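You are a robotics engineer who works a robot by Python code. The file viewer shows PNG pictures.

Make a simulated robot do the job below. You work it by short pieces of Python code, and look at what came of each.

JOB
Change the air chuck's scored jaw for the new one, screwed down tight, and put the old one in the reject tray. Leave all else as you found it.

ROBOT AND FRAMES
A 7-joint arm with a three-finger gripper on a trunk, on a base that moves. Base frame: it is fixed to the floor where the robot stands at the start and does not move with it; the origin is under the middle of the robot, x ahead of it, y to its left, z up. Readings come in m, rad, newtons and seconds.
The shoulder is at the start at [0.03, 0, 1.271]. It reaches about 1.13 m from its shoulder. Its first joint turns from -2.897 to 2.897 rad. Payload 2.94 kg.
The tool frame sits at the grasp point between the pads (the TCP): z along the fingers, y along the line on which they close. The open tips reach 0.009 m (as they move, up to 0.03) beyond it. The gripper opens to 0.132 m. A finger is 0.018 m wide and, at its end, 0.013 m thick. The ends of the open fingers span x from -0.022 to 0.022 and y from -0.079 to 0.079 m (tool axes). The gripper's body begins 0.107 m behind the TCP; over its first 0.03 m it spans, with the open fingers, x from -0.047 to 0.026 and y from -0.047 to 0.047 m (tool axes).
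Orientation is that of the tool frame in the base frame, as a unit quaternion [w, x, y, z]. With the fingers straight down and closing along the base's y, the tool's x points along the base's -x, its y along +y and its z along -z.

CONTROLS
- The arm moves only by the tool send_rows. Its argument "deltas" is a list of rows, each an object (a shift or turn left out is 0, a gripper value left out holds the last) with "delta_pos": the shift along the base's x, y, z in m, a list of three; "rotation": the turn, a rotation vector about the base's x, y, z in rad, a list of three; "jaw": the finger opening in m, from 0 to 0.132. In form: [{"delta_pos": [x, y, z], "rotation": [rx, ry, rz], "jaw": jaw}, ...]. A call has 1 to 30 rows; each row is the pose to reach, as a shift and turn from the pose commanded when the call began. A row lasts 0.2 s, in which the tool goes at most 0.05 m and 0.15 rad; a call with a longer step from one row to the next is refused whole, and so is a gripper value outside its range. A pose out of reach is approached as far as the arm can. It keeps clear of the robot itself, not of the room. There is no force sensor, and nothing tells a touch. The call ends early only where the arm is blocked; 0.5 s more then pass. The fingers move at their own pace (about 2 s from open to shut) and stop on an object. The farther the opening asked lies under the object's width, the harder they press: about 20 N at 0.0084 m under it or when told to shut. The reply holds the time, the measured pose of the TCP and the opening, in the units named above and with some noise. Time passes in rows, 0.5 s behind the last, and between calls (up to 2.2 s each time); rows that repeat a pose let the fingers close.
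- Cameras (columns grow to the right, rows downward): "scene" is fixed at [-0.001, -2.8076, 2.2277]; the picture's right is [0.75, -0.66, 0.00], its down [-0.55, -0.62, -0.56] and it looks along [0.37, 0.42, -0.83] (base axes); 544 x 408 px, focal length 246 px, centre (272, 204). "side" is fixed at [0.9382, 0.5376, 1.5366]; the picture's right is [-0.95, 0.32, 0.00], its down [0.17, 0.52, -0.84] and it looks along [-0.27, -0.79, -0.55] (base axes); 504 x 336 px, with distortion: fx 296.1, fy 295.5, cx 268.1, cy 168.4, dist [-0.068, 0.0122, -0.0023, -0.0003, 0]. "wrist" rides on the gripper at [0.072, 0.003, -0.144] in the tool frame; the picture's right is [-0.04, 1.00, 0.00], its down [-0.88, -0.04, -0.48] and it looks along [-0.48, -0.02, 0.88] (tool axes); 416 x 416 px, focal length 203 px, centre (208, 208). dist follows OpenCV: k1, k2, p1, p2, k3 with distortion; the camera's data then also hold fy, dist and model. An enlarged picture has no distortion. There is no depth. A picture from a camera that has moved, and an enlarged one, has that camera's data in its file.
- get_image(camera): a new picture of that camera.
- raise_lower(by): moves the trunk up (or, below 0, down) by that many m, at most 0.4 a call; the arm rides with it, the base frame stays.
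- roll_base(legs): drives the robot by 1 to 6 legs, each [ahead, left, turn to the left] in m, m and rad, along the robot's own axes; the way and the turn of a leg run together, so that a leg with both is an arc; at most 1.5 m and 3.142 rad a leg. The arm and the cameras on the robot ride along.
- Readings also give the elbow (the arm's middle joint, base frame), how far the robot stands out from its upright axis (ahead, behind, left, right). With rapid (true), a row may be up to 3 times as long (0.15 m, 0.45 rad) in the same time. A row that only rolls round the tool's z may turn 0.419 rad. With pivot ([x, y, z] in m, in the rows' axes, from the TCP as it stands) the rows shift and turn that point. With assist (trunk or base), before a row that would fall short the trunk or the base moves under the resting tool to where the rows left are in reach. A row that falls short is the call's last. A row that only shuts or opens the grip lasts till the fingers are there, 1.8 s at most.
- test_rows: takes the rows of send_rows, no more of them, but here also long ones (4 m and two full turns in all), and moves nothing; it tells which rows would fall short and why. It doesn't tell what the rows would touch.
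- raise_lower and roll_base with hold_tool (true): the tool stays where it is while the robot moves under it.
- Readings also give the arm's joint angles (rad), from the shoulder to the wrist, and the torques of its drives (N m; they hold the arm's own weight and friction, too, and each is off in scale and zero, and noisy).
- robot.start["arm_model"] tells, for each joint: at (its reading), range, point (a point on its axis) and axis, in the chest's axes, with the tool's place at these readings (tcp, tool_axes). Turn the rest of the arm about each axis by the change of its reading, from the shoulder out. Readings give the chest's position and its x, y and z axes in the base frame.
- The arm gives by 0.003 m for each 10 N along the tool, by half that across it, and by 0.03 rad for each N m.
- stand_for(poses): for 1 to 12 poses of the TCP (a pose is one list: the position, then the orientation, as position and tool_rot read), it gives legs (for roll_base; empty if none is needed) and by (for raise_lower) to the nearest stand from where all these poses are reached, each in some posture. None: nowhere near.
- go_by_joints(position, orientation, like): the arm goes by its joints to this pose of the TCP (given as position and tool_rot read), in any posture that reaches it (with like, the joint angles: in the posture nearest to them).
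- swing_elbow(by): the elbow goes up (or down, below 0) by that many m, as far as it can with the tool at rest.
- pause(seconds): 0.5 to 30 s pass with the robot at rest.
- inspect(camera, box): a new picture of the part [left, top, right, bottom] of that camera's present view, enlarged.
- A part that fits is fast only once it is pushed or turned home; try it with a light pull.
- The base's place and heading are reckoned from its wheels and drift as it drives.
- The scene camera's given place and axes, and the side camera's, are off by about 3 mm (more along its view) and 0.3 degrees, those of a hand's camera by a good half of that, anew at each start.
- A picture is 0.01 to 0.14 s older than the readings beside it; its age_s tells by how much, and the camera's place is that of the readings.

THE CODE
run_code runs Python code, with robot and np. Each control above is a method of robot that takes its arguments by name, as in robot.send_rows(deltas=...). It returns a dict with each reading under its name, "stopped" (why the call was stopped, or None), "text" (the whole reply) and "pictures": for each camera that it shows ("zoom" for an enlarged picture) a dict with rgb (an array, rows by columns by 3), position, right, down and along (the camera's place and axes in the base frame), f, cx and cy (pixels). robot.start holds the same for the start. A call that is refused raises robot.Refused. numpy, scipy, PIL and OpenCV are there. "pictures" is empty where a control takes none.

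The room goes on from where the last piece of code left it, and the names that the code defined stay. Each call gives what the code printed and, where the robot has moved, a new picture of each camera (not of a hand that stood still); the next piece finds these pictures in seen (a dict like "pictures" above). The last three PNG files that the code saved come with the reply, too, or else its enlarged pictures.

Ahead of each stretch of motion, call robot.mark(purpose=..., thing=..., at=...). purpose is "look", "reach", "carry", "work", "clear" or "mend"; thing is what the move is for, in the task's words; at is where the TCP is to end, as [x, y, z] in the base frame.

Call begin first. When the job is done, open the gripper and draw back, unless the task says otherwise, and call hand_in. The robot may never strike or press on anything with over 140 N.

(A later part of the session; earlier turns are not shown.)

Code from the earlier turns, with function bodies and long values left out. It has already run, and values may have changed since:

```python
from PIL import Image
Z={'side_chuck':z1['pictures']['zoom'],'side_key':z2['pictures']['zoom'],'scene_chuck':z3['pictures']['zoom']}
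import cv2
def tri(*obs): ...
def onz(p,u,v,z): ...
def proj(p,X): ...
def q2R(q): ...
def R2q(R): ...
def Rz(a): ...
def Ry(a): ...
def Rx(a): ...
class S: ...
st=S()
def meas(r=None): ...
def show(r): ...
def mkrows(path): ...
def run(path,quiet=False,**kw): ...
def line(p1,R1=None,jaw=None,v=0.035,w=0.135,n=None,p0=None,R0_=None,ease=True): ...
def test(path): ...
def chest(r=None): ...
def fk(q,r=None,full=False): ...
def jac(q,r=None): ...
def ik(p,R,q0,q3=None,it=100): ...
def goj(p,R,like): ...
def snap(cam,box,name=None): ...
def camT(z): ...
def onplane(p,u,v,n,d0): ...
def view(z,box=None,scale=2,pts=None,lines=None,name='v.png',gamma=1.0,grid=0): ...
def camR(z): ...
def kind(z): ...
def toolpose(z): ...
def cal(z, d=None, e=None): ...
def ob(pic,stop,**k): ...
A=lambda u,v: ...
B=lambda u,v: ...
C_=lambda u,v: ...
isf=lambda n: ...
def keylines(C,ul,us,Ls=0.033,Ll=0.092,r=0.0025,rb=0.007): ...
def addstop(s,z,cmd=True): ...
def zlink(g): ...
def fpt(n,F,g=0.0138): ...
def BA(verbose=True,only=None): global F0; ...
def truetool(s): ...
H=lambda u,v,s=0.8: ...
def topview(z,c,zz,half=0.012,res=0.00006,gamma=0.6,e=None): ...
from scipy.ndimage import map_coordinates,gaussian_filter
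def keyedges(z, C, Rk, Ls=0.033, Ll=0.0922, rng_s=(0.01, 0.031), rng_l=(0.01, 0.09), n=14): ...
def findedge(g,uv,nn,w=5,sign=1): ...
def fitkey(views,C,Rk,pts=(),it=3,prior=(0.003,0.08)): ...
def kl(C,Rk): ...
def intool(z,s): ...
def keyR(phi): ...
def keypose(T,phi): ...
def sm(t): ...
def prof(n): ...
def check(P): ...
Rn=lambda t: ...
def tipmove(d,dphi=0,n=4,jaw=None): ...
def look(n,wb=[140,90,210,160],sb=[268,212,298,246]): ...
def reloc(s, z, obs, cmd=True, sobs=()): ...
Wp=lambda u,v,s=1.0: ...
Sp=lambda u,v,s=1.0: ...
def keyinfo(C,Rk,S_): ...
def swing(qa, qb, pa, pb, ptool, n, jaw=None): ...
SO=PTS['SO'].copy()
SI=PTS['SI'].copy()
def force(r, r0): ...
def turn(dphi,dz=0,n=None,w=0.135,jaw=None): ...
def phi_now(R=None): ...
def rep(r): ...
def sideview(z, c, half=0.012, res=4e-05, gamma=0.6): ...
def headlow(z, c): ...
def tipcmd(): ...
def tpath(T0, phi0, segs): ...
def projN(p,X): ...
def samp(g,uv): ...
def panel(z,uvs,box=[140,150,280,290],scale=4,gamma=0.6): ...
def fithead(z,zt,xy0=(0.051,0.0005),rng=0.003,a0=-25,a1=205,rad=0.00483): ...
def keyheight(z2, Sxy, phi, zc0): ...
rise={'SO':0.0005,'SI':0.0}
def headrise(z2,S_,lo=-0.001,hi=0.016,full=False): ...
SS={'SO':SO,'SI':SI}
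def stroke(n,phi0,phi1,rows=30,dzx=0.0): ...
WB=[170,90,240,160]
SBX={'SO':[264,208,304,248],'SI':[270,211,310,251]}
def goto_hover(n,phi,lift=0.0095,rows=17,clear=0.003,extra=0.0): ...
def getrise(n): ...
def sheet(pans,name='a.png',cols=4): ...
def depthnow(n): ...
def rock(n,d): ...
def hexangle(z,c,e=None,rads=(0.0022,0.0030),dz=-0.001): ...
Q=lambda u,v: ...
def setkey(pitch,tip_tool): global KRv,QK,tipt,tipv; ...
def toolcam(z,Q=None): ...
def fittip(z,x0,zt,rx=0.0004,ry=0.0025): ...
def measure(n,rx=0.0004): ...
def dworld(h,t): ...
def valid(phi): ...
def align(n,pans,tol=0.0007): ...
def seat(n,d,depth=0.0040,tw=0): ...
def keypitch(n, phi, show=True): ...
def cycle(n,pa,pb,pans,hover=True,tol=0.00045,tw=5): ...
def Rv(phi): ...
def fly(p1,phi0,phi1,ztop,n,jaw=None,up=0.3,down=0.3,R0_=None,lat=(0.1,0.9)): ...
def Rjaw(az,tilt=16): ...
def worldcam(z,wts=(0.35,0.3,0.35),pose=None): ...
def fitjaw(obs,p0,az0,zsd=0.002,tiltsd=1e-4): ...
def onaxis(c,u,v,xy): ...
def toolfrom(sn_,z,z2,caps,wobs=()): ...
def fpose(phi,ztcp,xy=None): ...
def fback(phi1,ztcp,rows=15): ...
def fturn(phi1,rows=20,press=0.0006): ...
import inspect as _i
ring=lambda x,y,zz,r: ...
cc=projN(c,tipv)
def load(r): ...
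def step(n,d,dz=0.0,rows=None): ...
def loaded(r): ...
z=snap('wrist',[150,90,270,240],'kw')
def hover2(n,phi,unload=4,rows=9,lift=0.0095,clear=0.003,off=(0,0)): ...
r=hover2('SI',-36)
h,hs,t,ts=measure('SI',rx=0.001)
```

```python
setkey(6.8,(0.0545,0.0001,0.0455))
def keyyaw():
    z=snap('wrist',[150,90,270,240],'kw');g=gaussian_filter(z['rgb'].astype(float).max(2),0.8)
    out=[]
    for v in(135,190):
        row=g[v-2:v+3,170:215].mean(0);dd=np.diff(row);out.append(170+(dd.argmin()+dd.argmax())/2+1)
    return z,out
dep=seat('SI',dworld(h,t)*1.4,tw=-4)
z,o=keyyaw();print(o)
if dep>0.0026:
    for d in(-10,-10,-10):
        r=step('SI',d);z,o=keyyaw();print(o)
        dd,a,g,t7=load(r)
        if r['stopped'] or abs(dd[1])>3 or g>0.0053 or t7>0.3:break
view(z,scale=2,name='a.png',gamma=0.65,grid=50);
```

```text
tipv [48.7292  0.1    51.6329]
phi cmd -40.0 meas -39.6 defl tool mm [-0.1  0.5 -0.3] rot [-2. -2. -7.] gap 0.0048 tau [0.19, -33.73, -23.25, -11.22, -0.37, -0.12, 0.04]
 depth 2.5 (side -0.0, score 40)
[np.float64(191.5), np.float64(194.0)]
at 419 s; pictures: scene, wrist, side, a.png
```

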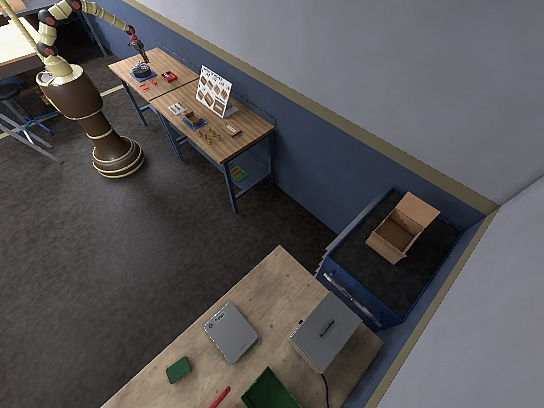

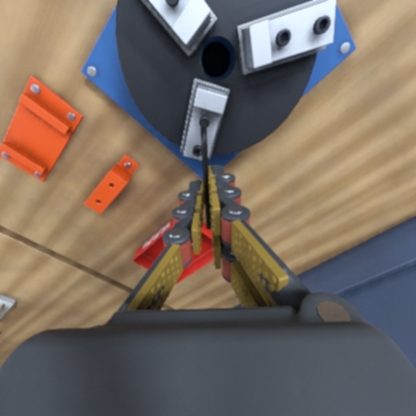

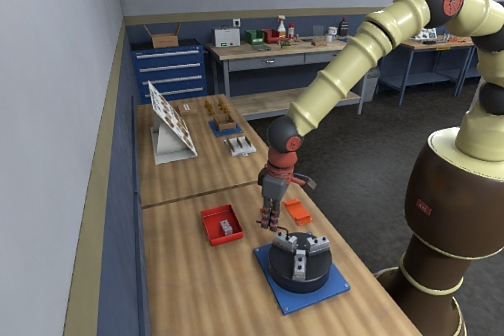

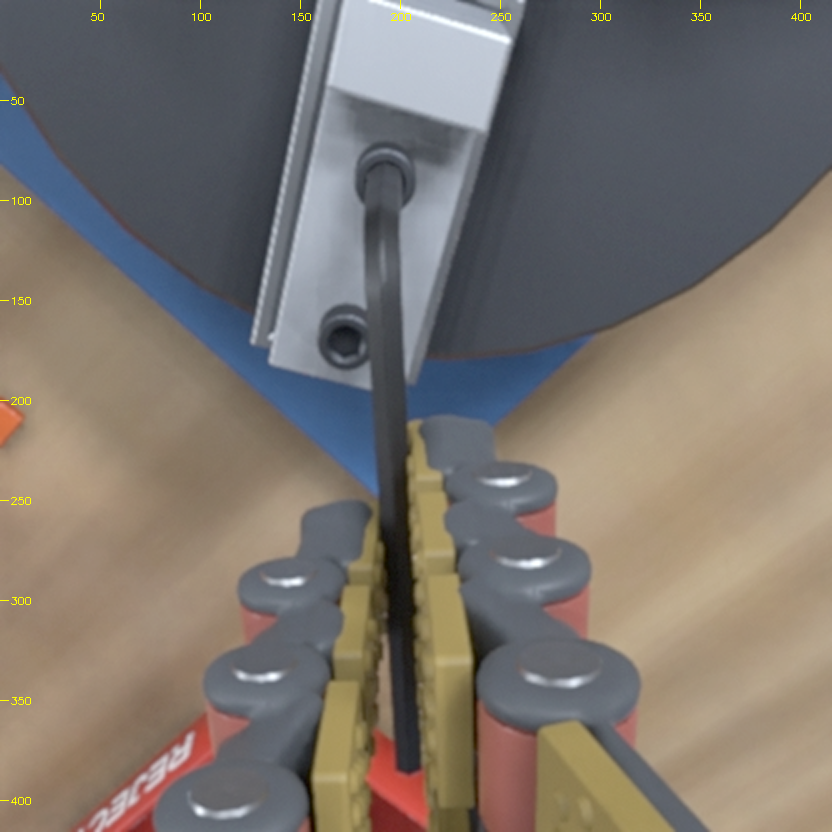

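```python
src=_i.getsource(keypitch).replace("def keypitch(n,phi,show=True):","def keypitch2(n,phi,show=True,box=[240,203,305,253]):").replace("[270,203,335,253]","box").replace("box=[60,100,440,300],scale=3","scale=2")
exec(src);x=keypitch2('SI',st.phi+0.4)
```

```text
key: depth 1.92 droop 0.1 along -0.25 tip z - cmd tip z 2.08
at 419 s; pictures: b.png
```

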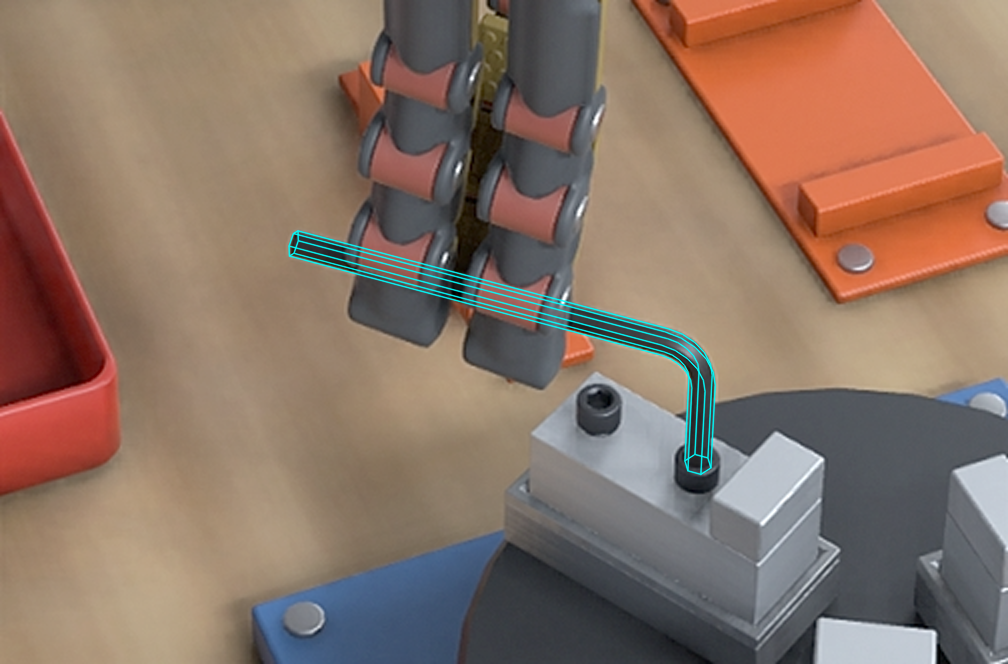

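```python
robot.mark(purpose='work',thing=st.what,at=list(map(float,tpath(tipcmd(),st.phi,[([0,0,0],-30,1,0)])[-1][0])))
for d,dz in((-10,-0.0005),(-10,0),(-10,0)):
    r=step('SI',d,dz);z,o=keyyaw();print(o)
    dd,a,g,t7=load(r)
    if r['stopped'] or abs(dd[1])>3 or g>0.0053 or t7>0.3:break
depthnow('SI')
view(z,scale=2,name='a.png',gamma=0.65,grid=50);
```

```text
phi cmd -50.0 meas -49.9 defl tool mm [-0.3  0.9 -1.9] rot [-5. -1. -2.] gap 0.0048 tau [1.01, -31.89, -22.42, -10.21, -0.47, 0.53, 0.11]
[np.float64(190.5), np.float64(193.5)]
phi cmd -60.0 meas -59.4 defl tool mm [ 0.2  0.2 -1.6] rot [ -1.  -1. -10.] gap 0.0048 tau [-0.39, -31.98, -21.6, -9.59, -0.18, 0.58, 0.04]
[np.float64(190.5), np.float64(193.5)]
phi cmd -70.0 meas -69.4 defl tool mm [ 0.   1.6 -1.4] rot [ -9.   2. -11.] gap 0.0055 tau [0.82, -30.43, -21.08, -9.5, -0.23, 0.58, 0.15]
[np.float64(190.0), np.float64(191.0)]
 depth 1.5 (side 0.0, score 38)
at 421 s; pictures: scene, wrist, side, a.png
```

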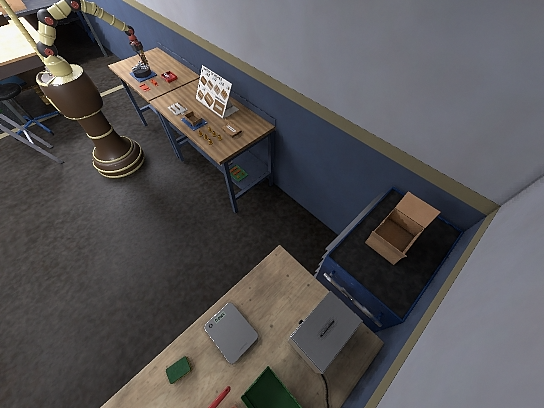

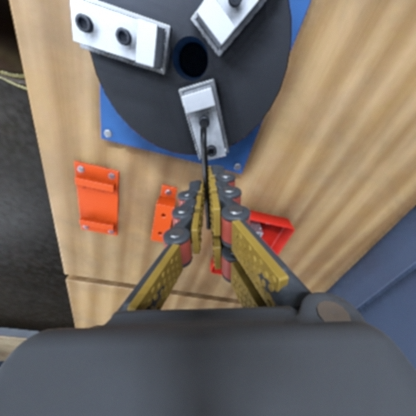

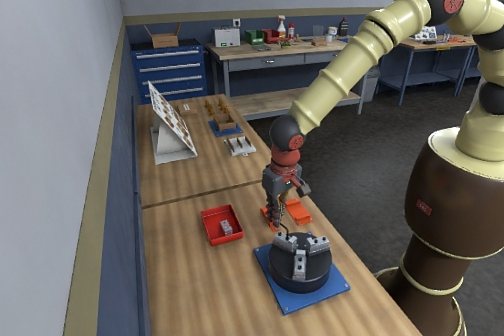

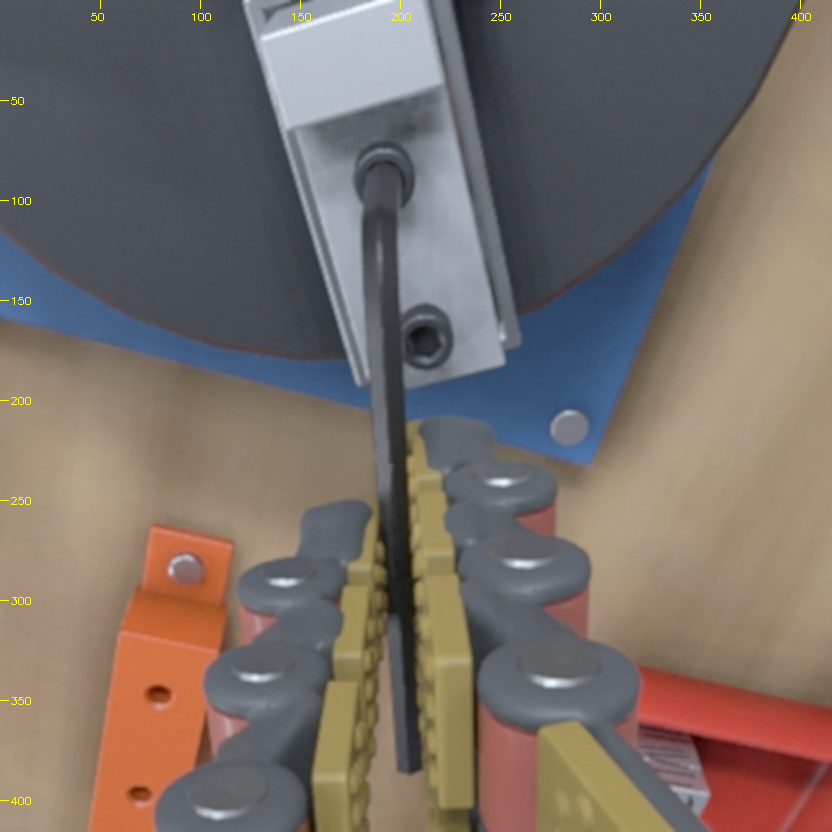

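```python
for i,(p,R,r) in enumerate(st.log):
    pm,Rm=np.array(r['position']),q2R(r['tool_rot'])
    if r['finger_gap']<0.007 and r['time_s']<215:
        print(i,r['time_s'],'phi %.0f'%phi_now(R),'z %.4f'%p[2],(R.inv().apply(pm-p)*1000).round(1),(R.inv().apply((Rm*R.inv()).as_rotvec())*1000).round(0),r['finger_gap'],r['joint torques'][4:])
getrise('SI')
z=snap('wrist',WB);pa=panel(z,[],box=[int(cc[0])-70,int(cc[1])-70,int(cc[0])+70,int(cc[1])+70],scale=5)
Image.fromarray(np.hstack([pa,sideview(st.z2,SI+[0,0,0.004],half=0.014,res=0.00004)[:700,:700]])).save('a.png')
```

```text
2 8.5 phi 93 z 0.8550 [-1.1 -1.7  1.3] [-4. -3. -1.] 0.0051 [-0.07, -1.38, -0.11]
3 10.0 phi 93 z 0.9050 [ 0.2 -0.1  0.8] [-5. -2. -4.] 0.0051 [0.05, -1.43, -0.15]
4 17.1 phi -111 z 0.9768 [ 1.  -0.7  0.9] [ 1. -2. -4.] 0.0051 [-0.3, -2.49, -0.11]
5 18.6 phi -114 z 0.9673 [ 0.1  0.3 -1.2] [-0. -0. -3.] 0.0051 [-0.16, -2.25, -0.11]
6 19.8 phi -114 z 0.9628 [ 0.5  1.1 -0.8] [-1.  3.  1.] 0.0051 [0.01, -2.07, -0.19]
10 30.4 phi -110 z 0.9631 [-0.1 -0.1  2.2] [ 5.  0. -0.] 0.0047 [0.06, -0.12, -0.08]
11 31.9 phi -110 z 0.9706 [0.9 1.3 0.2] [-3. -2. -1.] 0.0047 [0.22, 0.0, -0.2]
12 33.3 phi -100 z 0.9696 [0.1 0.8 0.2] [-0. -3. -0.] 0.0047 [0.07, -0.47, -0.1]
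13 34.7 phi -88 z 0.9696 [0.8 1.  0.2] [ 4. -1.  1.] 0.0047 [0.48, -0.22, -0.13]
14 35.9 phi -73 z 0.9696 [-0.3 -0.2  0.1] [-1. -2.  1.] 0.0047 [0.11, 0.06, -0.13]
15 37.1 phi -48 z 0.9696 [-0.7  0.1  0.4] [ 5. -2. -6.] 0.0047 [0.28, -0.17, -0.09]
16 43.3 phi 160 z 0.9702 [-0.9 -1.1 -1. ] [-3. -6.  1.] 0.0047 [-0.36, -0.82, -0.06]
17 48.2 phi -145 z 0.9762 [0.3 0.2 0.9] [-4. -1. -0.] 0.0047 [-0.15, -0.16, -0.14]
18 49.7 phi -145 z 0.9688 [-1.2  0.9 -0.4] [-4.  1.  2.] 0.0047 [0.08, -0.22, -0.17]
19 56.1 phi 160 z 0.9697 [-0.  -1.   1.2] [-2. -2.  7.] 0.0047 [-0.21, -0.61, -0.08]
20 60.8 phi -145 z 0.9764 [ 0.5 -0.4 -0.6] [ 3. -1. -1.] 0.0047 [-0.13, -0.23, -0.12]
21 62.1 phi -145 z 0.9691 [ 0.4  0.6 -1.1] [ 3. -1. -1.] 0.0047 [-0.02, -0.03, -0.11]
22 68.3 phi 160 z 0.9700 [-0.3 -0.2  0.2] [2. 2. 3.] 0.0047 [-0.34, -0.23, -0.07]
23 73.2 phi -145 z 0.9772 [ 0.5  0.3 -0.1] [ 4. -5. -3.] 0.0047 [-0.17, -0.12, -0.16]
24 74.3 phi -145 z 0.9699 [-0.2  1.  -0.1] [-3. -3. -5.] 0.0047 [-0.08, -0.24, -0.16]
25 80.8 phi 160 z 0.9707 [-2.   0.   0.5] [-0. -2. -1.] 0.0047 [-0.25, -1.02, -0.08]
26 85.5 phi -145 z 0.9781 [ 0.4 -0.1  0.9] [ 4. -5. -0.] 0.0047 [-0.16, -0.07, -0.13]
27 86.8 phi -145 z 0.9708 [-0.2  0.7 -1.9] [ 1.  4. -0.] 0.0047 [0.18, -0.64, -0.07]
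28 87.7 phi -153 z 0.9708 [-1.3  0.3 -1.2] [-0.  2. -3.] 0.0047 [0.27, -0.67, -0.08]
29 89.2 phi -133 z 0.9708 [ 0.1 -0.1  1.1] [ 2.  1. -2.] 0.0047 [-0.1, -0.33, -0.08]
30 95.7 phi 160 z 0.9716 [-0.  -2.5 -0.2] [ 3. -5.  1.] 0.0047 [-0.22, -0.58, -0.07]
31 100.5 phi -141 z 0.9787 [ 1.3 -0.6  1.3] [ 3. -3. -9.] 0.0047 [-0.17, -0.19, -0.14]
32 101.7 phi -141 z 0.9714 [2.1 0.7 0.2] [ 3. -3.  2.] 0.0047 [-0.18, -0.19, -0.1]
33 108.7 phi 160 z 0.9723 [ 0.1  0.5 -0.5] [ 1. -4.  3.] 0.0047 [-0.34, -0.59, -0.11]
34 113.2 phi -113 z 0.9750 [0.1 1.1 0.4] [0. 0. 2.] 0.0047 [-0.12, -0.22, -0.14]
35 114.6 phi -113 z 0.9677 [-0.8  0.7  0.3] [ 1.  3. -3.] 0.0047 [-0.52, -0.14, -0.01]
36 115.5 phi -105 z 0.9677 [-0.5  0.6 -0.6] [-2. -1.  2.] 0.0047 [-0.47, 0.06, -0.1]
37 116.6 phi -97 z 0.9677 [-0.1  0.6 -0.1] [-3.  0.  1.] 0.0047 [-0.55, -0.16, -0.11]
38 117.6 phi -83 z 0.9677 [0.6 0.6 0.1] [ 3.  3. -1.] 0.0047 [-0.46, -0.49, -0.08]
39 119.1 phi -53 z 0.9677 [-0.6 -0.1  0.8] [ 0.  0. -2.] 0.0047 [-0.62, -0.56, -0.05]
40 123.9 phi 160 z 0.9683 [-0.1  1.1  0.5] [ 4. -1. -7.] 0.0047 [-0.27, -0.68, 0.0]
41 128.6 phi -141 z 0.9755 [-0.3  0.6  1.3] [ 5. -7. -1.] 0.0047 [-0.14, -0.19, -0.14]
42 130.2 phi -141 z 0.9682 [ 0.1 -0.5 -0.1] [ 2. -6. -1.] 0.0045 [0.0, -0.11, -0.09]
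43 131.0 phi -131 z 0.9682 [-1.2 -1.1 -1. ] [0. 0. 1.] 0.0048 [-0.13, -0.01, -0.14]
44 137.4 phi 160 z 0.9690 [-0.9  0.7  0.8] [ 2. -0.  1.] 0.0048 [-0.21, -0.45, -0.05]
45 141.9 phi -141 z 0.9766 [0.2 0.3 0.3] [ 8. -4. -3.] 0.0048 [-0.07, -0.07, -0.11]
46 143.7 phi -134 z 0.9693 [0.4 1.2 0.6] [ 1. -2. -0.] 0.0048 [-0.13, -0.16, -0.11]
47 150.6 phi 160 z 0.9701 [ 0.4 -0.8 -0.4] [-6.  3.  1.] 0.0048 [-0.09, 0.32, -0.1]
48 155.5 phi -141 z 0.9775 [-0.2  0.4 -0.4] [-1.  2. -5.] 0.0048 [-0.2, -0.1, -0.06]
49 157.3 phi -134 z 0.9702 [-0.8  0.9 -1.2] [-3.  1. -0.] 0.0043 [0.21, -0.83, -0.04]
50 158.1 phi -124 z 0.9702 [-1.6  0.9 -1.9] [5. 3. 1.] 0.0048 [0.19, -0.84, -0.06]
51 159.0 phi -114 z 0.9702 [-0.7  0.7 -1.3] [ 1. -2.  4.] 0.0045 [0.36, -0.41, -0.05]
52 165.4 phi 160 z 0.9709 [ 0.5 -0.1 -0.3] [-3. -4.  5.] 0.0045 [-0.19, -0.15, -0.09]
53 170.1 phi -141 z 0.9776 [-0.4  0.2  0.2] [-2. -3.  4.] 0.0049 [-0.25, -0.09, -0.11]
54 170.6 phi -141 z 0.9766 [ 0.8  1.3 -0. ] [-2. -3.  4.] 0.0049 [-0.25, -0.03, -0.06]
55 171.3 phi -141 z 0.9764 [-0.2  0.7  0.3] [-4. -4.  4.] 0.0046 [-0.25, 0.04, -0.05]
56 171.8 phi -141 z 0.9764 [-0.7  0.5  0.5] [-4. -4.  1.] 0.0046 [-0.2, -0.03, -0.09]
57 172.3 phi -141 z 0.9764 [0.7 0.1 0.4] [-2. -3.  1.] 0.0046 [-0.17, -0.07, -0.12]
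58 173.2 phi -141 z 0.9764 [-0.9 -0.9  0.5] [-4. -4.  1.] 0.0046 [-0.15, -0.1, -0.14]
59 174.9 phi -136 z 0.9706 [-0.3  0.3 -0.8] [-1.  3.  5.] 0.0046 [0.18, -0.62, -0.09]
60 175.8 phi -128 z 0.9706 [-0.9  1.6 -1. ] [ 4. -2. -2.] 0.0047 [0.26, -1.01, -0.11]
61 178.8 phi -38 z 0.9708 [-1.4  0.7  0.7] [-5.  2. -2.] 0.0044 [0.05, 0.6, -0.14]
62 183.4 phi 160 z 0.9714 [0.4 0.7 0.2] [-5. -1. -7.] 0.0046 [-0.32, -0.67, -0.14]
63 188.2 phi -141 z 0.9776 [ 0.7 -1.9  1.3] [ 1. -3. -3.] 0.0045 [-0.17, -0.08, -0.14]
64 188.8 phi -141 z 0.9766 [0.7 0.3 0.7] [ 0. -1. -5.] 0.0045 [-0.11, -0.07, -0.15]
65 190.5 phi -136 z 0.9706 [-0.3  0.1 -0.3] [-0.  4.  1.] 0.0049 [-0.16, -0.37, -0.05]
66 196.9 phi 160 z 0.9714 [ 0.9  0.2 -0.1] [ 2. -3. -5.] 0.0043 [-0.19, -0.46, -0.13]
67 201.6 phi -21 z 0.9781 [ 0.9 -0.1 -0.2] [ 2.  3. -4.] 0.0043 [-0.09, -0.36, -0.12]
68 202.4 phi -21 z 0.9771 [0.8 1.8 0.2] [ 2.  3. -4.] 0.0043 [-0.1, -0.27, -0.14]
69 202.9 phi -21 z 0.9769 [-0.7 -0.  -1. ] [ 2.  3. -4.] 0.0043 [-0.06, -0.17, -0.1]
70 204.6 phi -16 z 0.9711 [-0.   0.2  0.1] [ 1.  2. -2.] 0.0043 [-0.27, -0.21, -0.1]
71 205.6 phi -8 z 0.9711 [ 0.8 -0.  -0.7] [-1. -4. -3.] 0.0043 [-0.06, -0.18, -0.1]
72 211.8 phi 160 z 0.9715 [-1.2  0.4 -0.4] [-2. -4.  1.] 0.0043 [-0.18, 0.08, -0.07]
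 rise 0.06 (side 0.2 score 57)
at 421 s; pictures: a.png
```

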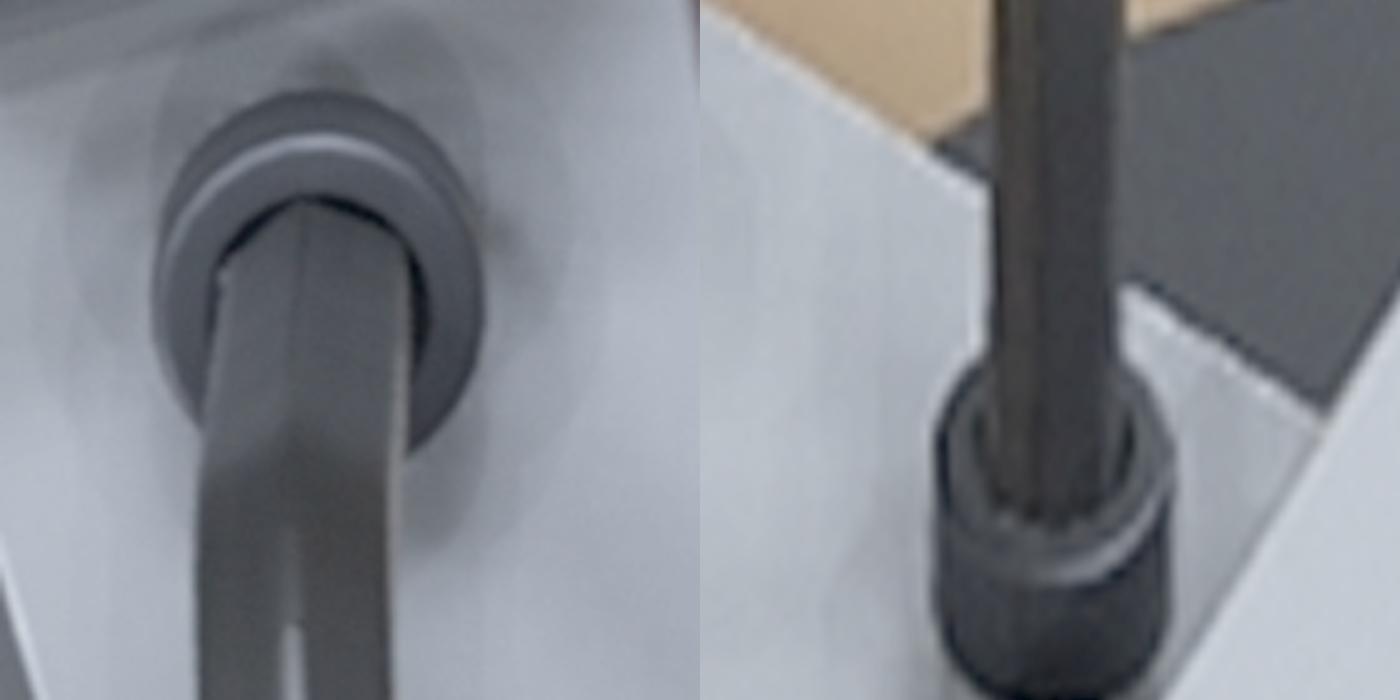

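```python
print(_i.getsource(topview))
zw=worldcam(Z['kw']);uv=proj(zw,SO+[0,0,0.0006]);print(uv)
u0,v0=135+uv[0]*150/416,90+uv[1]*150/416
z=snap('wrist',[u0-35,v0-35,u0+35,v0+35],'so');zw=worldcam(z)
z2=snap('side',SBX['SO'],'so2')
a=topview(zw,SO+[0,0,0.0002],half=0.008,res=0.000025);b=topview(cal(z2),SO+[0,0,0.0006],half=0.008,res=0.000025)
Image.fromarray(np.hstack([a,b])).save('a.png');getrise('SO')
```

```text
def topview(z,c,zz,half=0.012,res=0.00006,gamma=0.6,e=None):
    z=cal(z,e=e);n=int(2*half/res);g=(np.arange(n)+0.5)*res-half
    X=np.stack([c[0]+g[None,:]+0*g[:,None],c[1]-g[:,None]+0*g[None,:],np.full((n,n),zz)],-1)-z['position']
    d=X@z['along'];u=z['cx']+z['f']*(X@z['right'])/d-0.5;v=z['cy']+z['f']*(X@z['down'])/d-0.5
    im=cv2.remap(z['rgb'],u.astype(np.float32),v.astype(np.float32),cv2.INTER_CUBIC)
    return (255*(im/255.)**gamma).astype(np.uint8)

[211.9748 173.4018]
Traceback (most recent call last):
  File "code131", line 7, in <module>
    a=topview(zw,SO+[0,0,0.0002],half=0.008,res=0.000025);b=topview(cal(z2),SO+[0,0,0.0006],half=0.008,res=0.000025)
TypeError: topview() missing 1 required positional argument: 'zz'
at 421 s; pictures: 553_zoom.png, 554_zoom.png
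```

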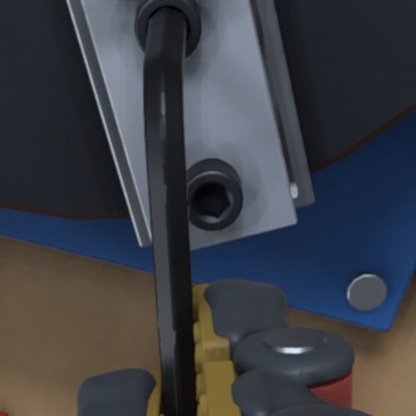

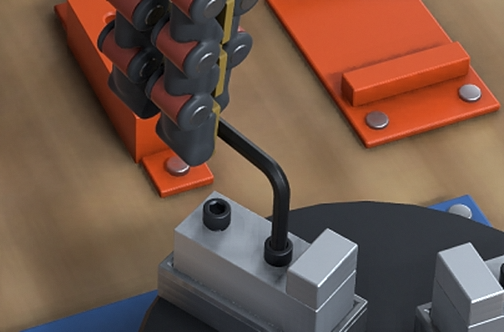

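```python
def hexpic(z,S_,zz,az=None,half=0.008,res=0.000025,gamma=0.5):
    im=np.ascontiguousarray(topview(z,S_,zz,half=half,res=res,gamma=gamma))
    return im
a=hexpic(Z['so'],SO,SO[2]+0.0000);b=hexpic(Z['so2'],SO,SO[2]+0.0003)
Image.fromarray(np.hstack([a,b])).save('a.png');getrise('SO')
```

```text
rise 0.74 (side 0.0 score 58)
at 421 s; pictures: a.png
```

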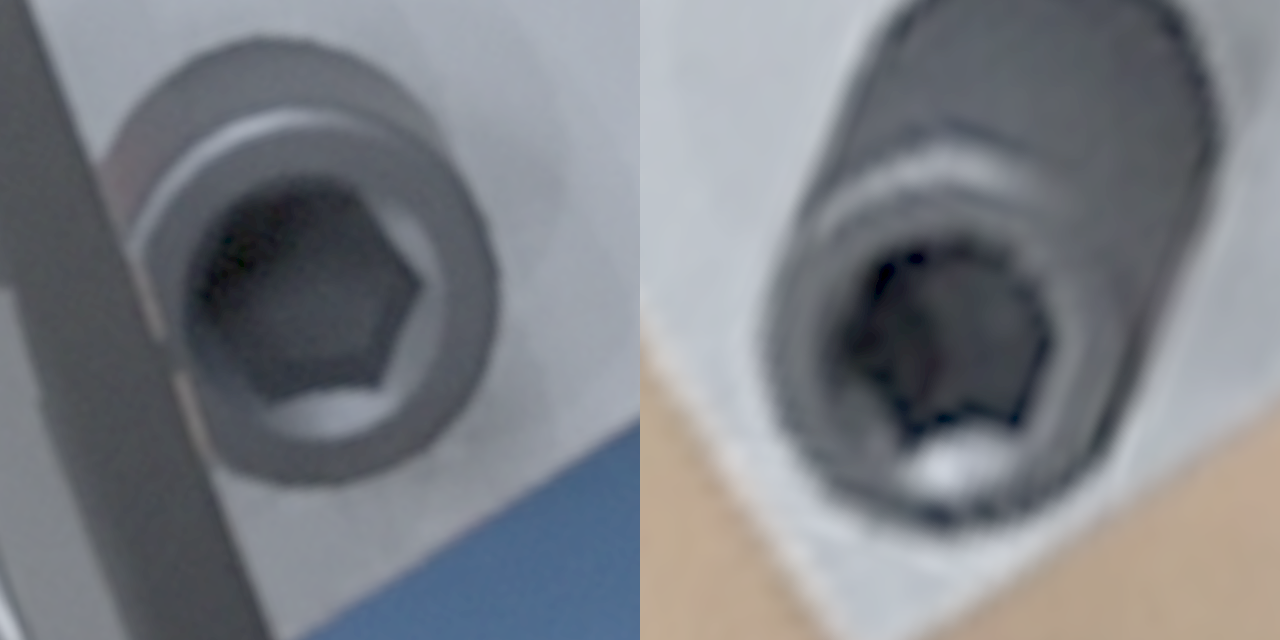

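```python
robot.mark(purpose='work',thing=st.what,at=list(map(float,tpath(tipcmd(),st.phi,[([0,0,0],-6,1,0)])[-1][0])))
r=step('SI',-6,0);z,o=keyyaw();print(o)
depthnow('SI')
view(z,scale=2,name='a.png',gamma=0.65,grid=50);
```

```text
phi cmd -76.0 meas -75.3 defl tool mm [-0.5  1.4 -1.3] rot [ -1.   2. -11.] gap 0.0055 tau [-0.05, -30.79, -22.11, -10.4, -0.24, 0.37, 0.22]
[np.float64(189.5), np.float64(196.5)]
 depth 1.4 (side -0.0, score 37)
at 422 s; pictures: scene, wrist, side, a.png
```

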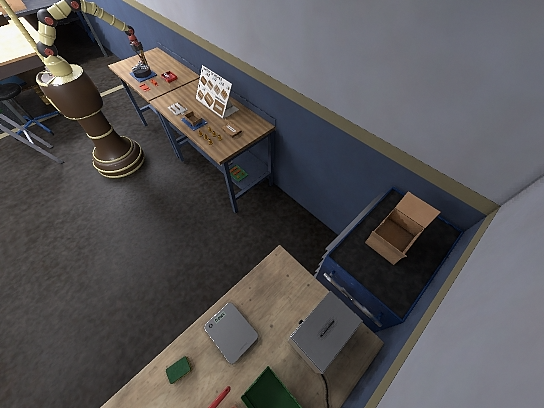

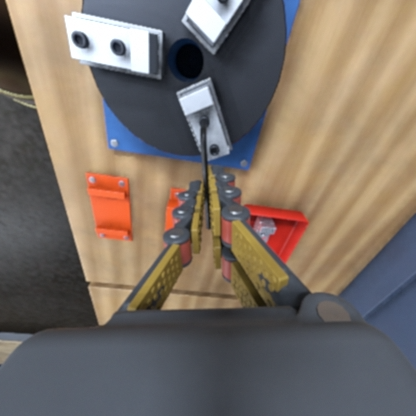

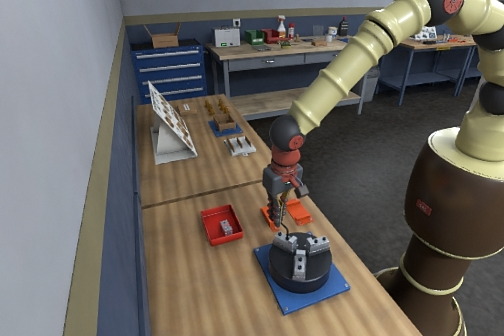

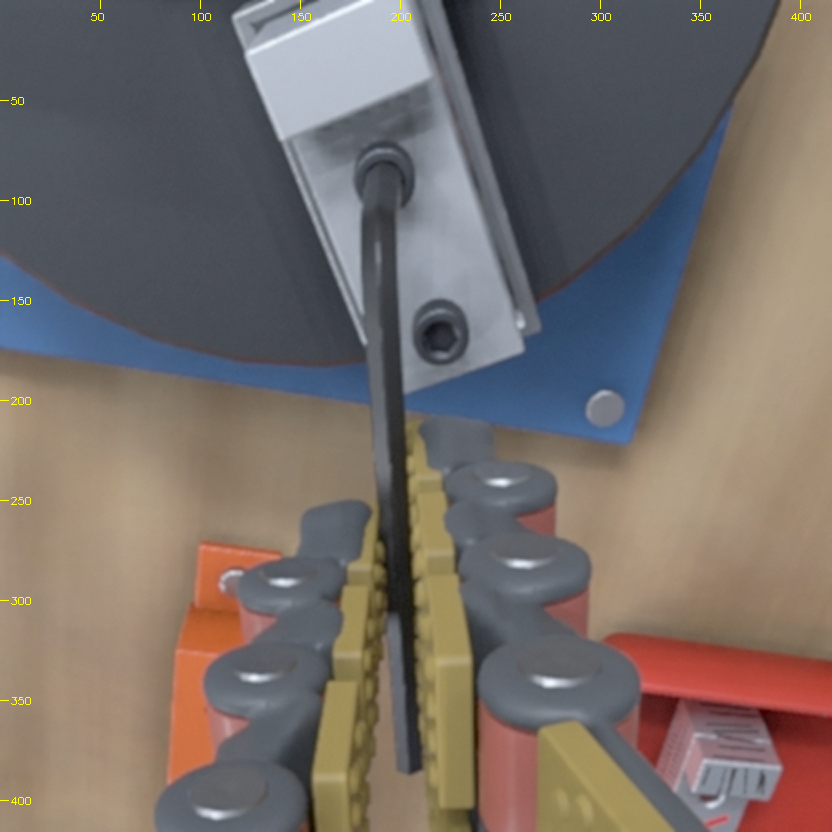

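```python
robot.mark(purpose='work',thing=st.what,at=list(map(float,tpath(tipcmd(),st.phi,[([0,0,0],-30,1,0)])[-1][0])))
for d in(-10,-10,-10):
    r=step('SI',d,0);z,o=keyyaw();print(o)
    dd,a,g,t7=load(r)
    if r['stopped'] or abs(dd[1])>3.2 or g>0.0068 or t7>0.5 or t7<0.1:break
getrise('SI')
view(z,scale=2,name='a.png',gamma=0.65,grid=50);
z=snap('wrist',WB);pa=panel(z,[],box=[int(cc[0])-70,int(cc[1])-70,int(cc[0])+70,int(cc[1])+70],scale=5)
Image.fromarray(np.hstack([pa,sideview(st.z2,SI+[0,0,0.008],half=0.014,res=0.00004)[:700,:700]])).save('b.png')
```

```text
phi cmd -86.0 meas -85.4 defl tool mm [ 0.2  1.3 -0.2] rot [ -2.  -0. -11.] gap 0.0055 tau [-0.55, -30.6, -21.68, -10.0, -0.05, 0.52, 0.28]
[np.float64(189.0), np.float64(196.5)]
phi cmd -96.0 meas -95.4 defl tool mm [0.1 1.6 0.1] rot [ -4.   3. -11.] gap 0.0055 tau [1.3, -31.03, -21.67, -9.67, -0.11, 0.71, 0.28]
[np.float64(193.5), np.float64(196.5)]
phi cmd -106.0 meas -105.2 defl tool mm [-0.4  0.5 -0.4] rot [ -4.   6. -13.] gap 0.0055 tau [1.18, -30.31, -21.04, -9.43, -0.04, 0.81, 0.29]
[np.float64(193.5), np.float64(196.5)]
 rise 0.10 (side 0.1 score 56)
at 424 s; pictures: scene, wrist, side, a.png, b.png
```

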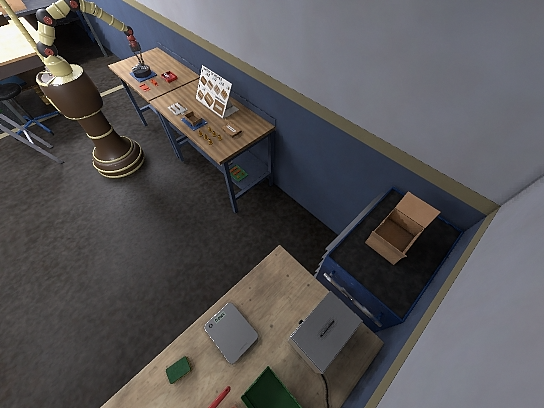

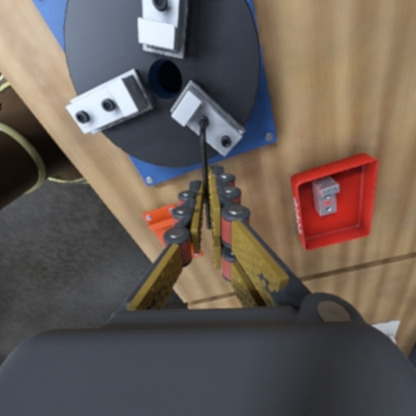

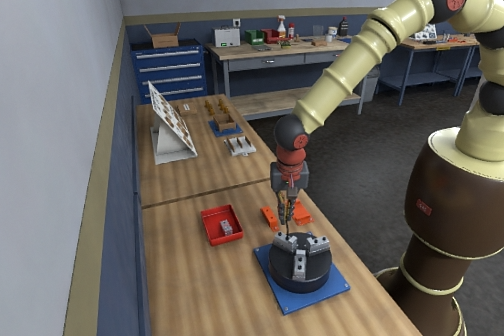

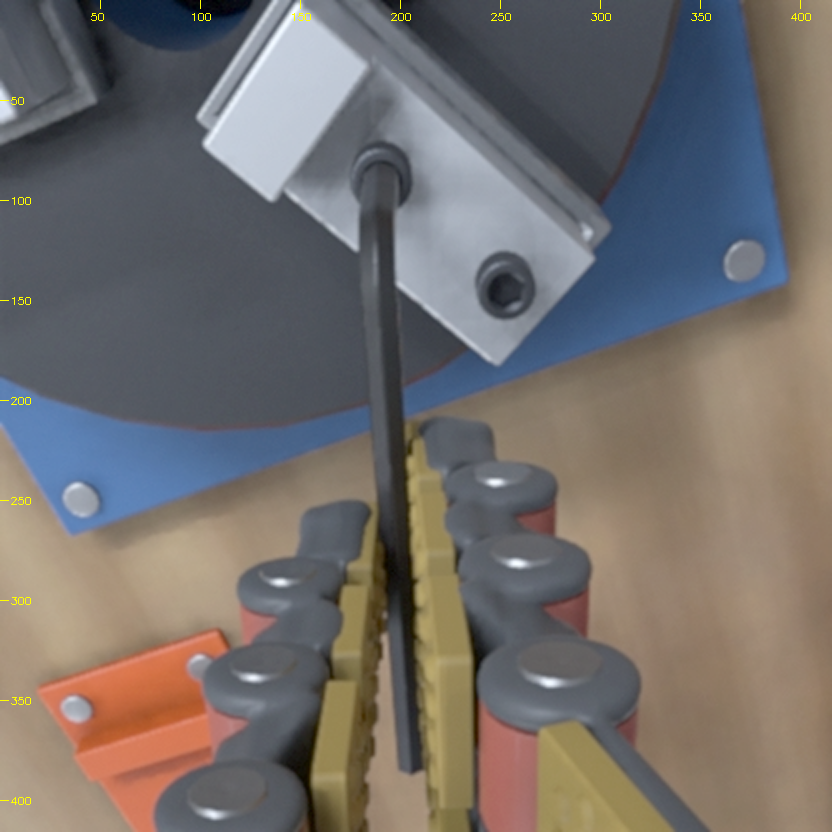

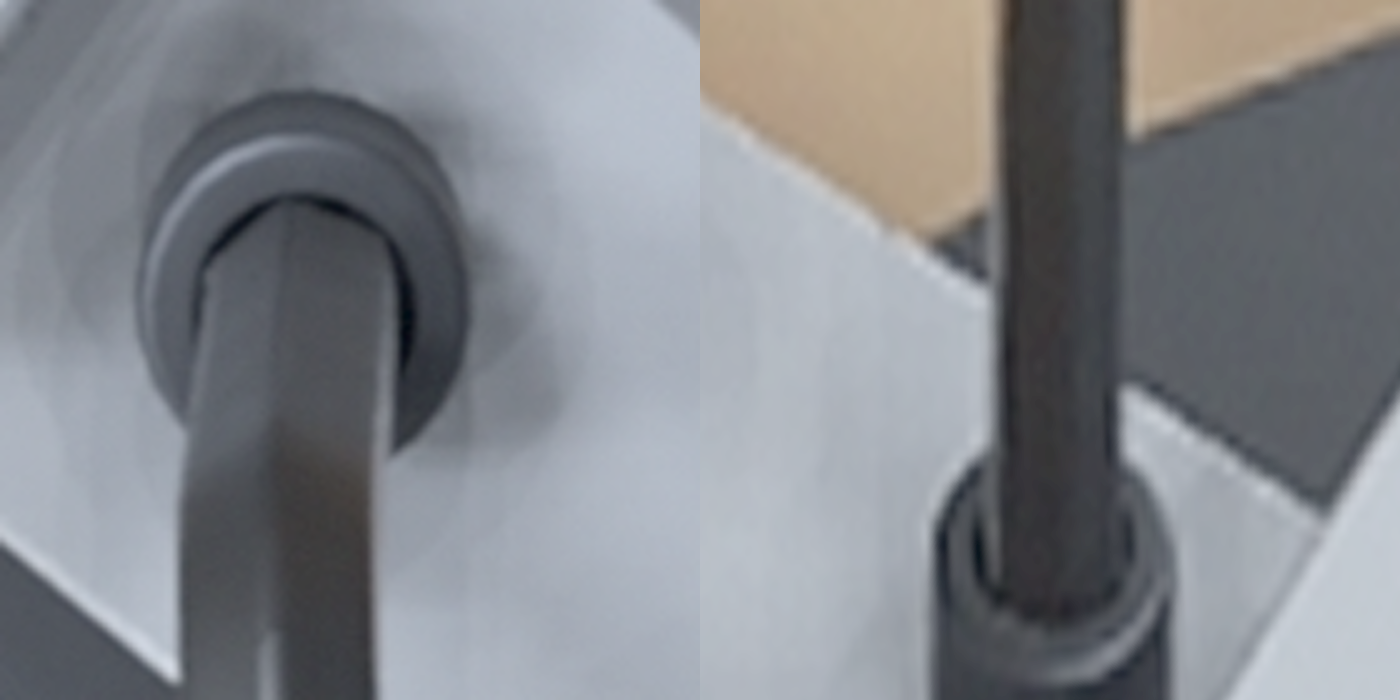

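```python
robot.mark(purpose='work',thing=st.what,at=list(map(float,tpath(tipcmd(),st.phi,[([0,0,0],-30,1,0)])[-1][0])))
def tau7(n=1):
    return st.last['joint torques'][6]
for d in(-10,-10,-10):
    r=step('SI',d,0)
    dd,a,g,t7=load(r)
    if r['stopped'] or abs(dd[1])>3.2 or g>0.0068 or t7>0.5 or t7<0.15:break
getrise('SI');z,o=keyyaw()
view(z,scale=2,name='a.png',gamma=0.65,grid=50);
z=snap('wrist',WB);pa=panel(z,[],box=[int(cc[0])-70,int(cc[1])-70,int(cc[0])+70,int(cc[1])+70],scale=5)
Image.fromarray(np.hstack([pa,sideview(st.z2,SI+[0,0,0.008],half=0.014,res=0.00004)[:700,:700]])).save('b.png')
```

```text
phi cmd -116.0 meas -115.2 defl tool mm [-0.1  0.3 -0.6] rot [ -1.  -2. -14.] gap 0.0055 tau [0.49, -30.36, -20.93, -9.2, 0.04, 0.4, 0.31]
phi cmd -126.0 meas -125.1 defl tool mm [-1.3  0.6 -1.5] rot [ -9.  -2. -15.] gap 0.0055 tau [-0.97, -29.68, -20.6, -8.98, 0.51, 1.06, 0.37]
phi cmd -136.0 meas -134.9 defl tool mm [ 0.2  2.4 -1.5] rot [ -4.  -1. -19.] gap 0.0058 tau [-0.34, -29.9, -20.99, -9.4, 0.52, 0.82, 0.44]
 rise 0.14 (side 0.1 score 56)
at 427 s; pictures: scene, wrist, side, a.png, b.png
```

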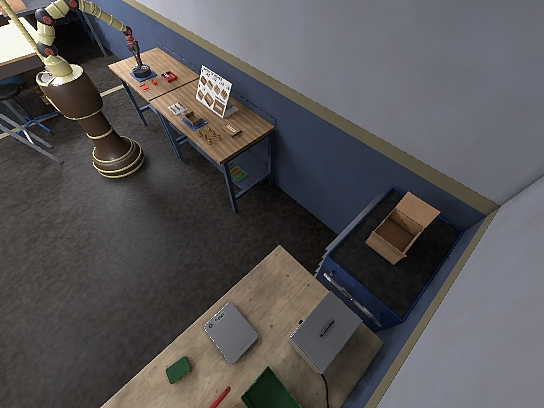

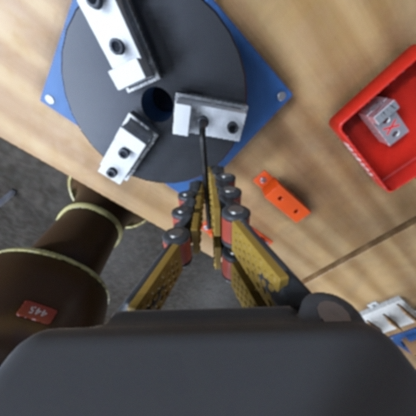

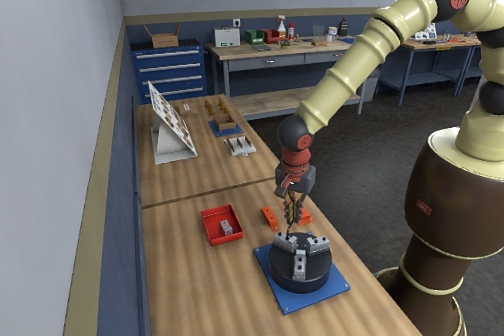

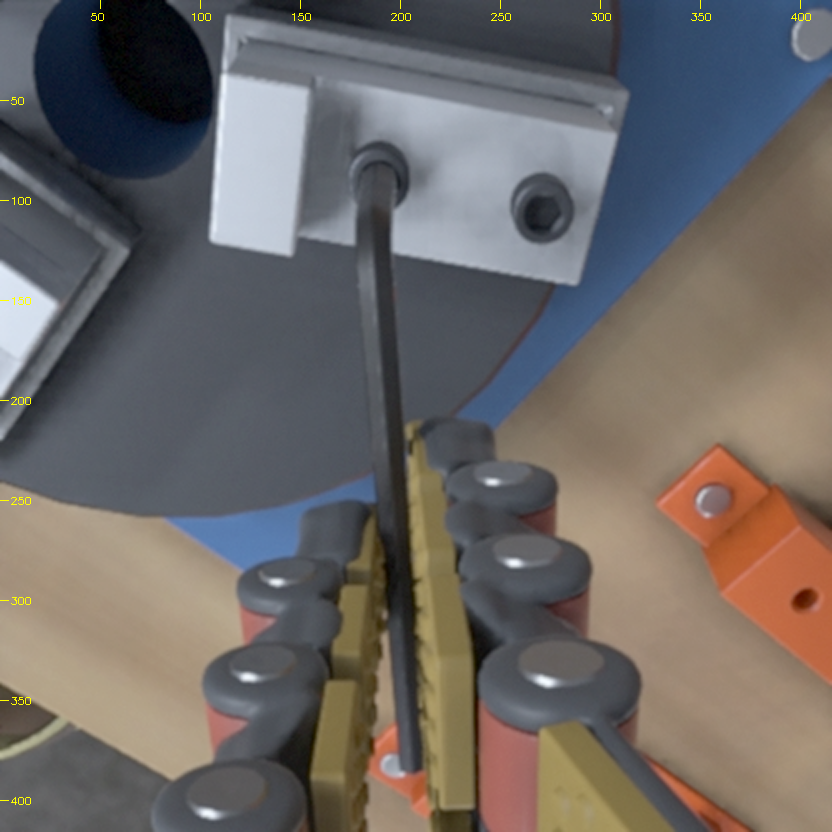

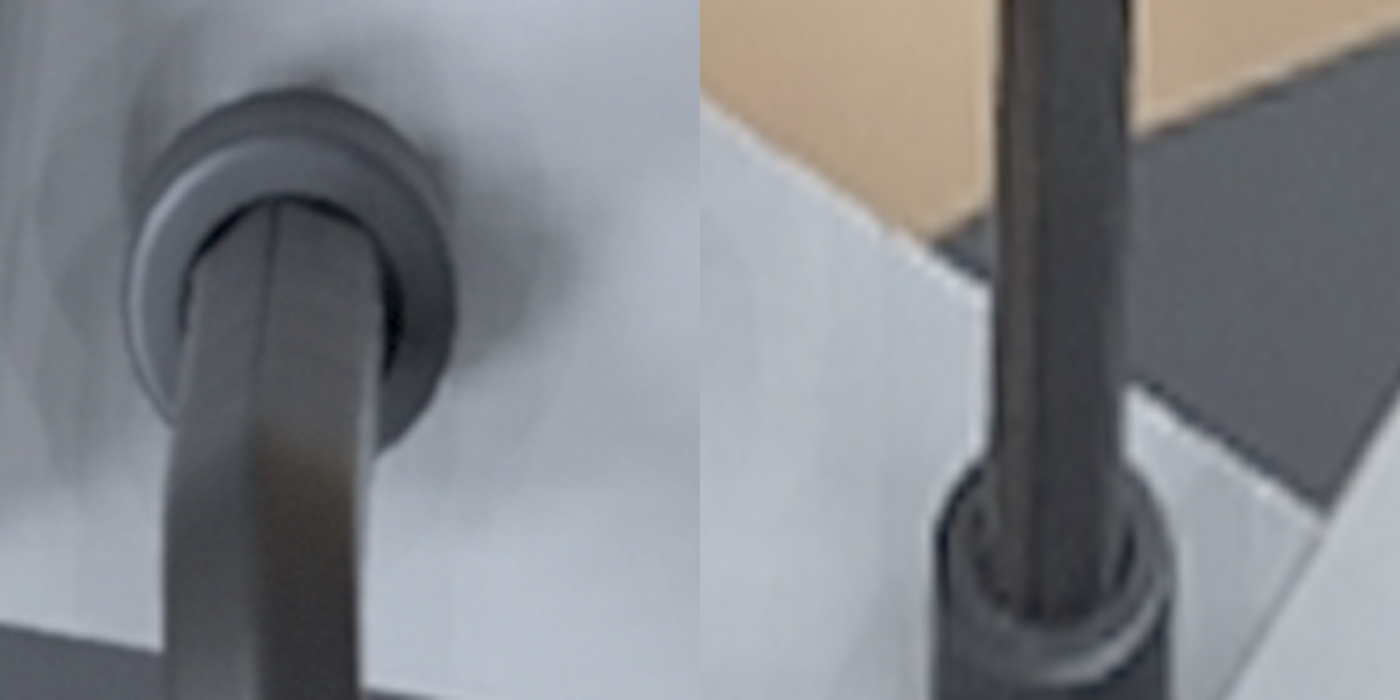

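```python
st.what="new jaw's outer screw (screw down with the hex key)";rise['SO']=0.0007
r=hover2('SO',8,unload=5,rows=10,lift=0.0105,clear=0.003);rep(r)
h,hs,t,ts=measure('SO',rx=0.001);print(dworld(h,t)*1000)
pa=cv2.resize(st.pan,(640,640),interpolation=cv2.INTER_CUBIC)
z2=snap('side',SBX['SI'],'si2');b=hexpic(z2,SI,SI[2]-0.0003)
Image.fromarray(np.hstack([pa,b])).save('a.png')
rise0=dict(rise);rise['SO']=tipcmd()[2]-SO[2]+0.003;x=keypitch2('SO',8,box=[235,200,300,250]);rise.update(rise0)
```

```text
phi cmd 8.0 meas 8.0 defl tool mm [-0.3  0.4  0.5] rot [ 0. -4. -1.] gap 0.0049 tau [-0.6, -35.38, -24.28, -12.01, -0.12, -0.53, -0.08]
 head [48.27 -0.3 ] 48 tip [49.09  0.03] 19
[ 0.8579 -0.2127  0.    ]
 key: depth 2.53 droop -0.1 along -0.81 tip z - cmd tip z 0.47
at 430 s; pictures: scene, wrist, side, a.png, b.png
```

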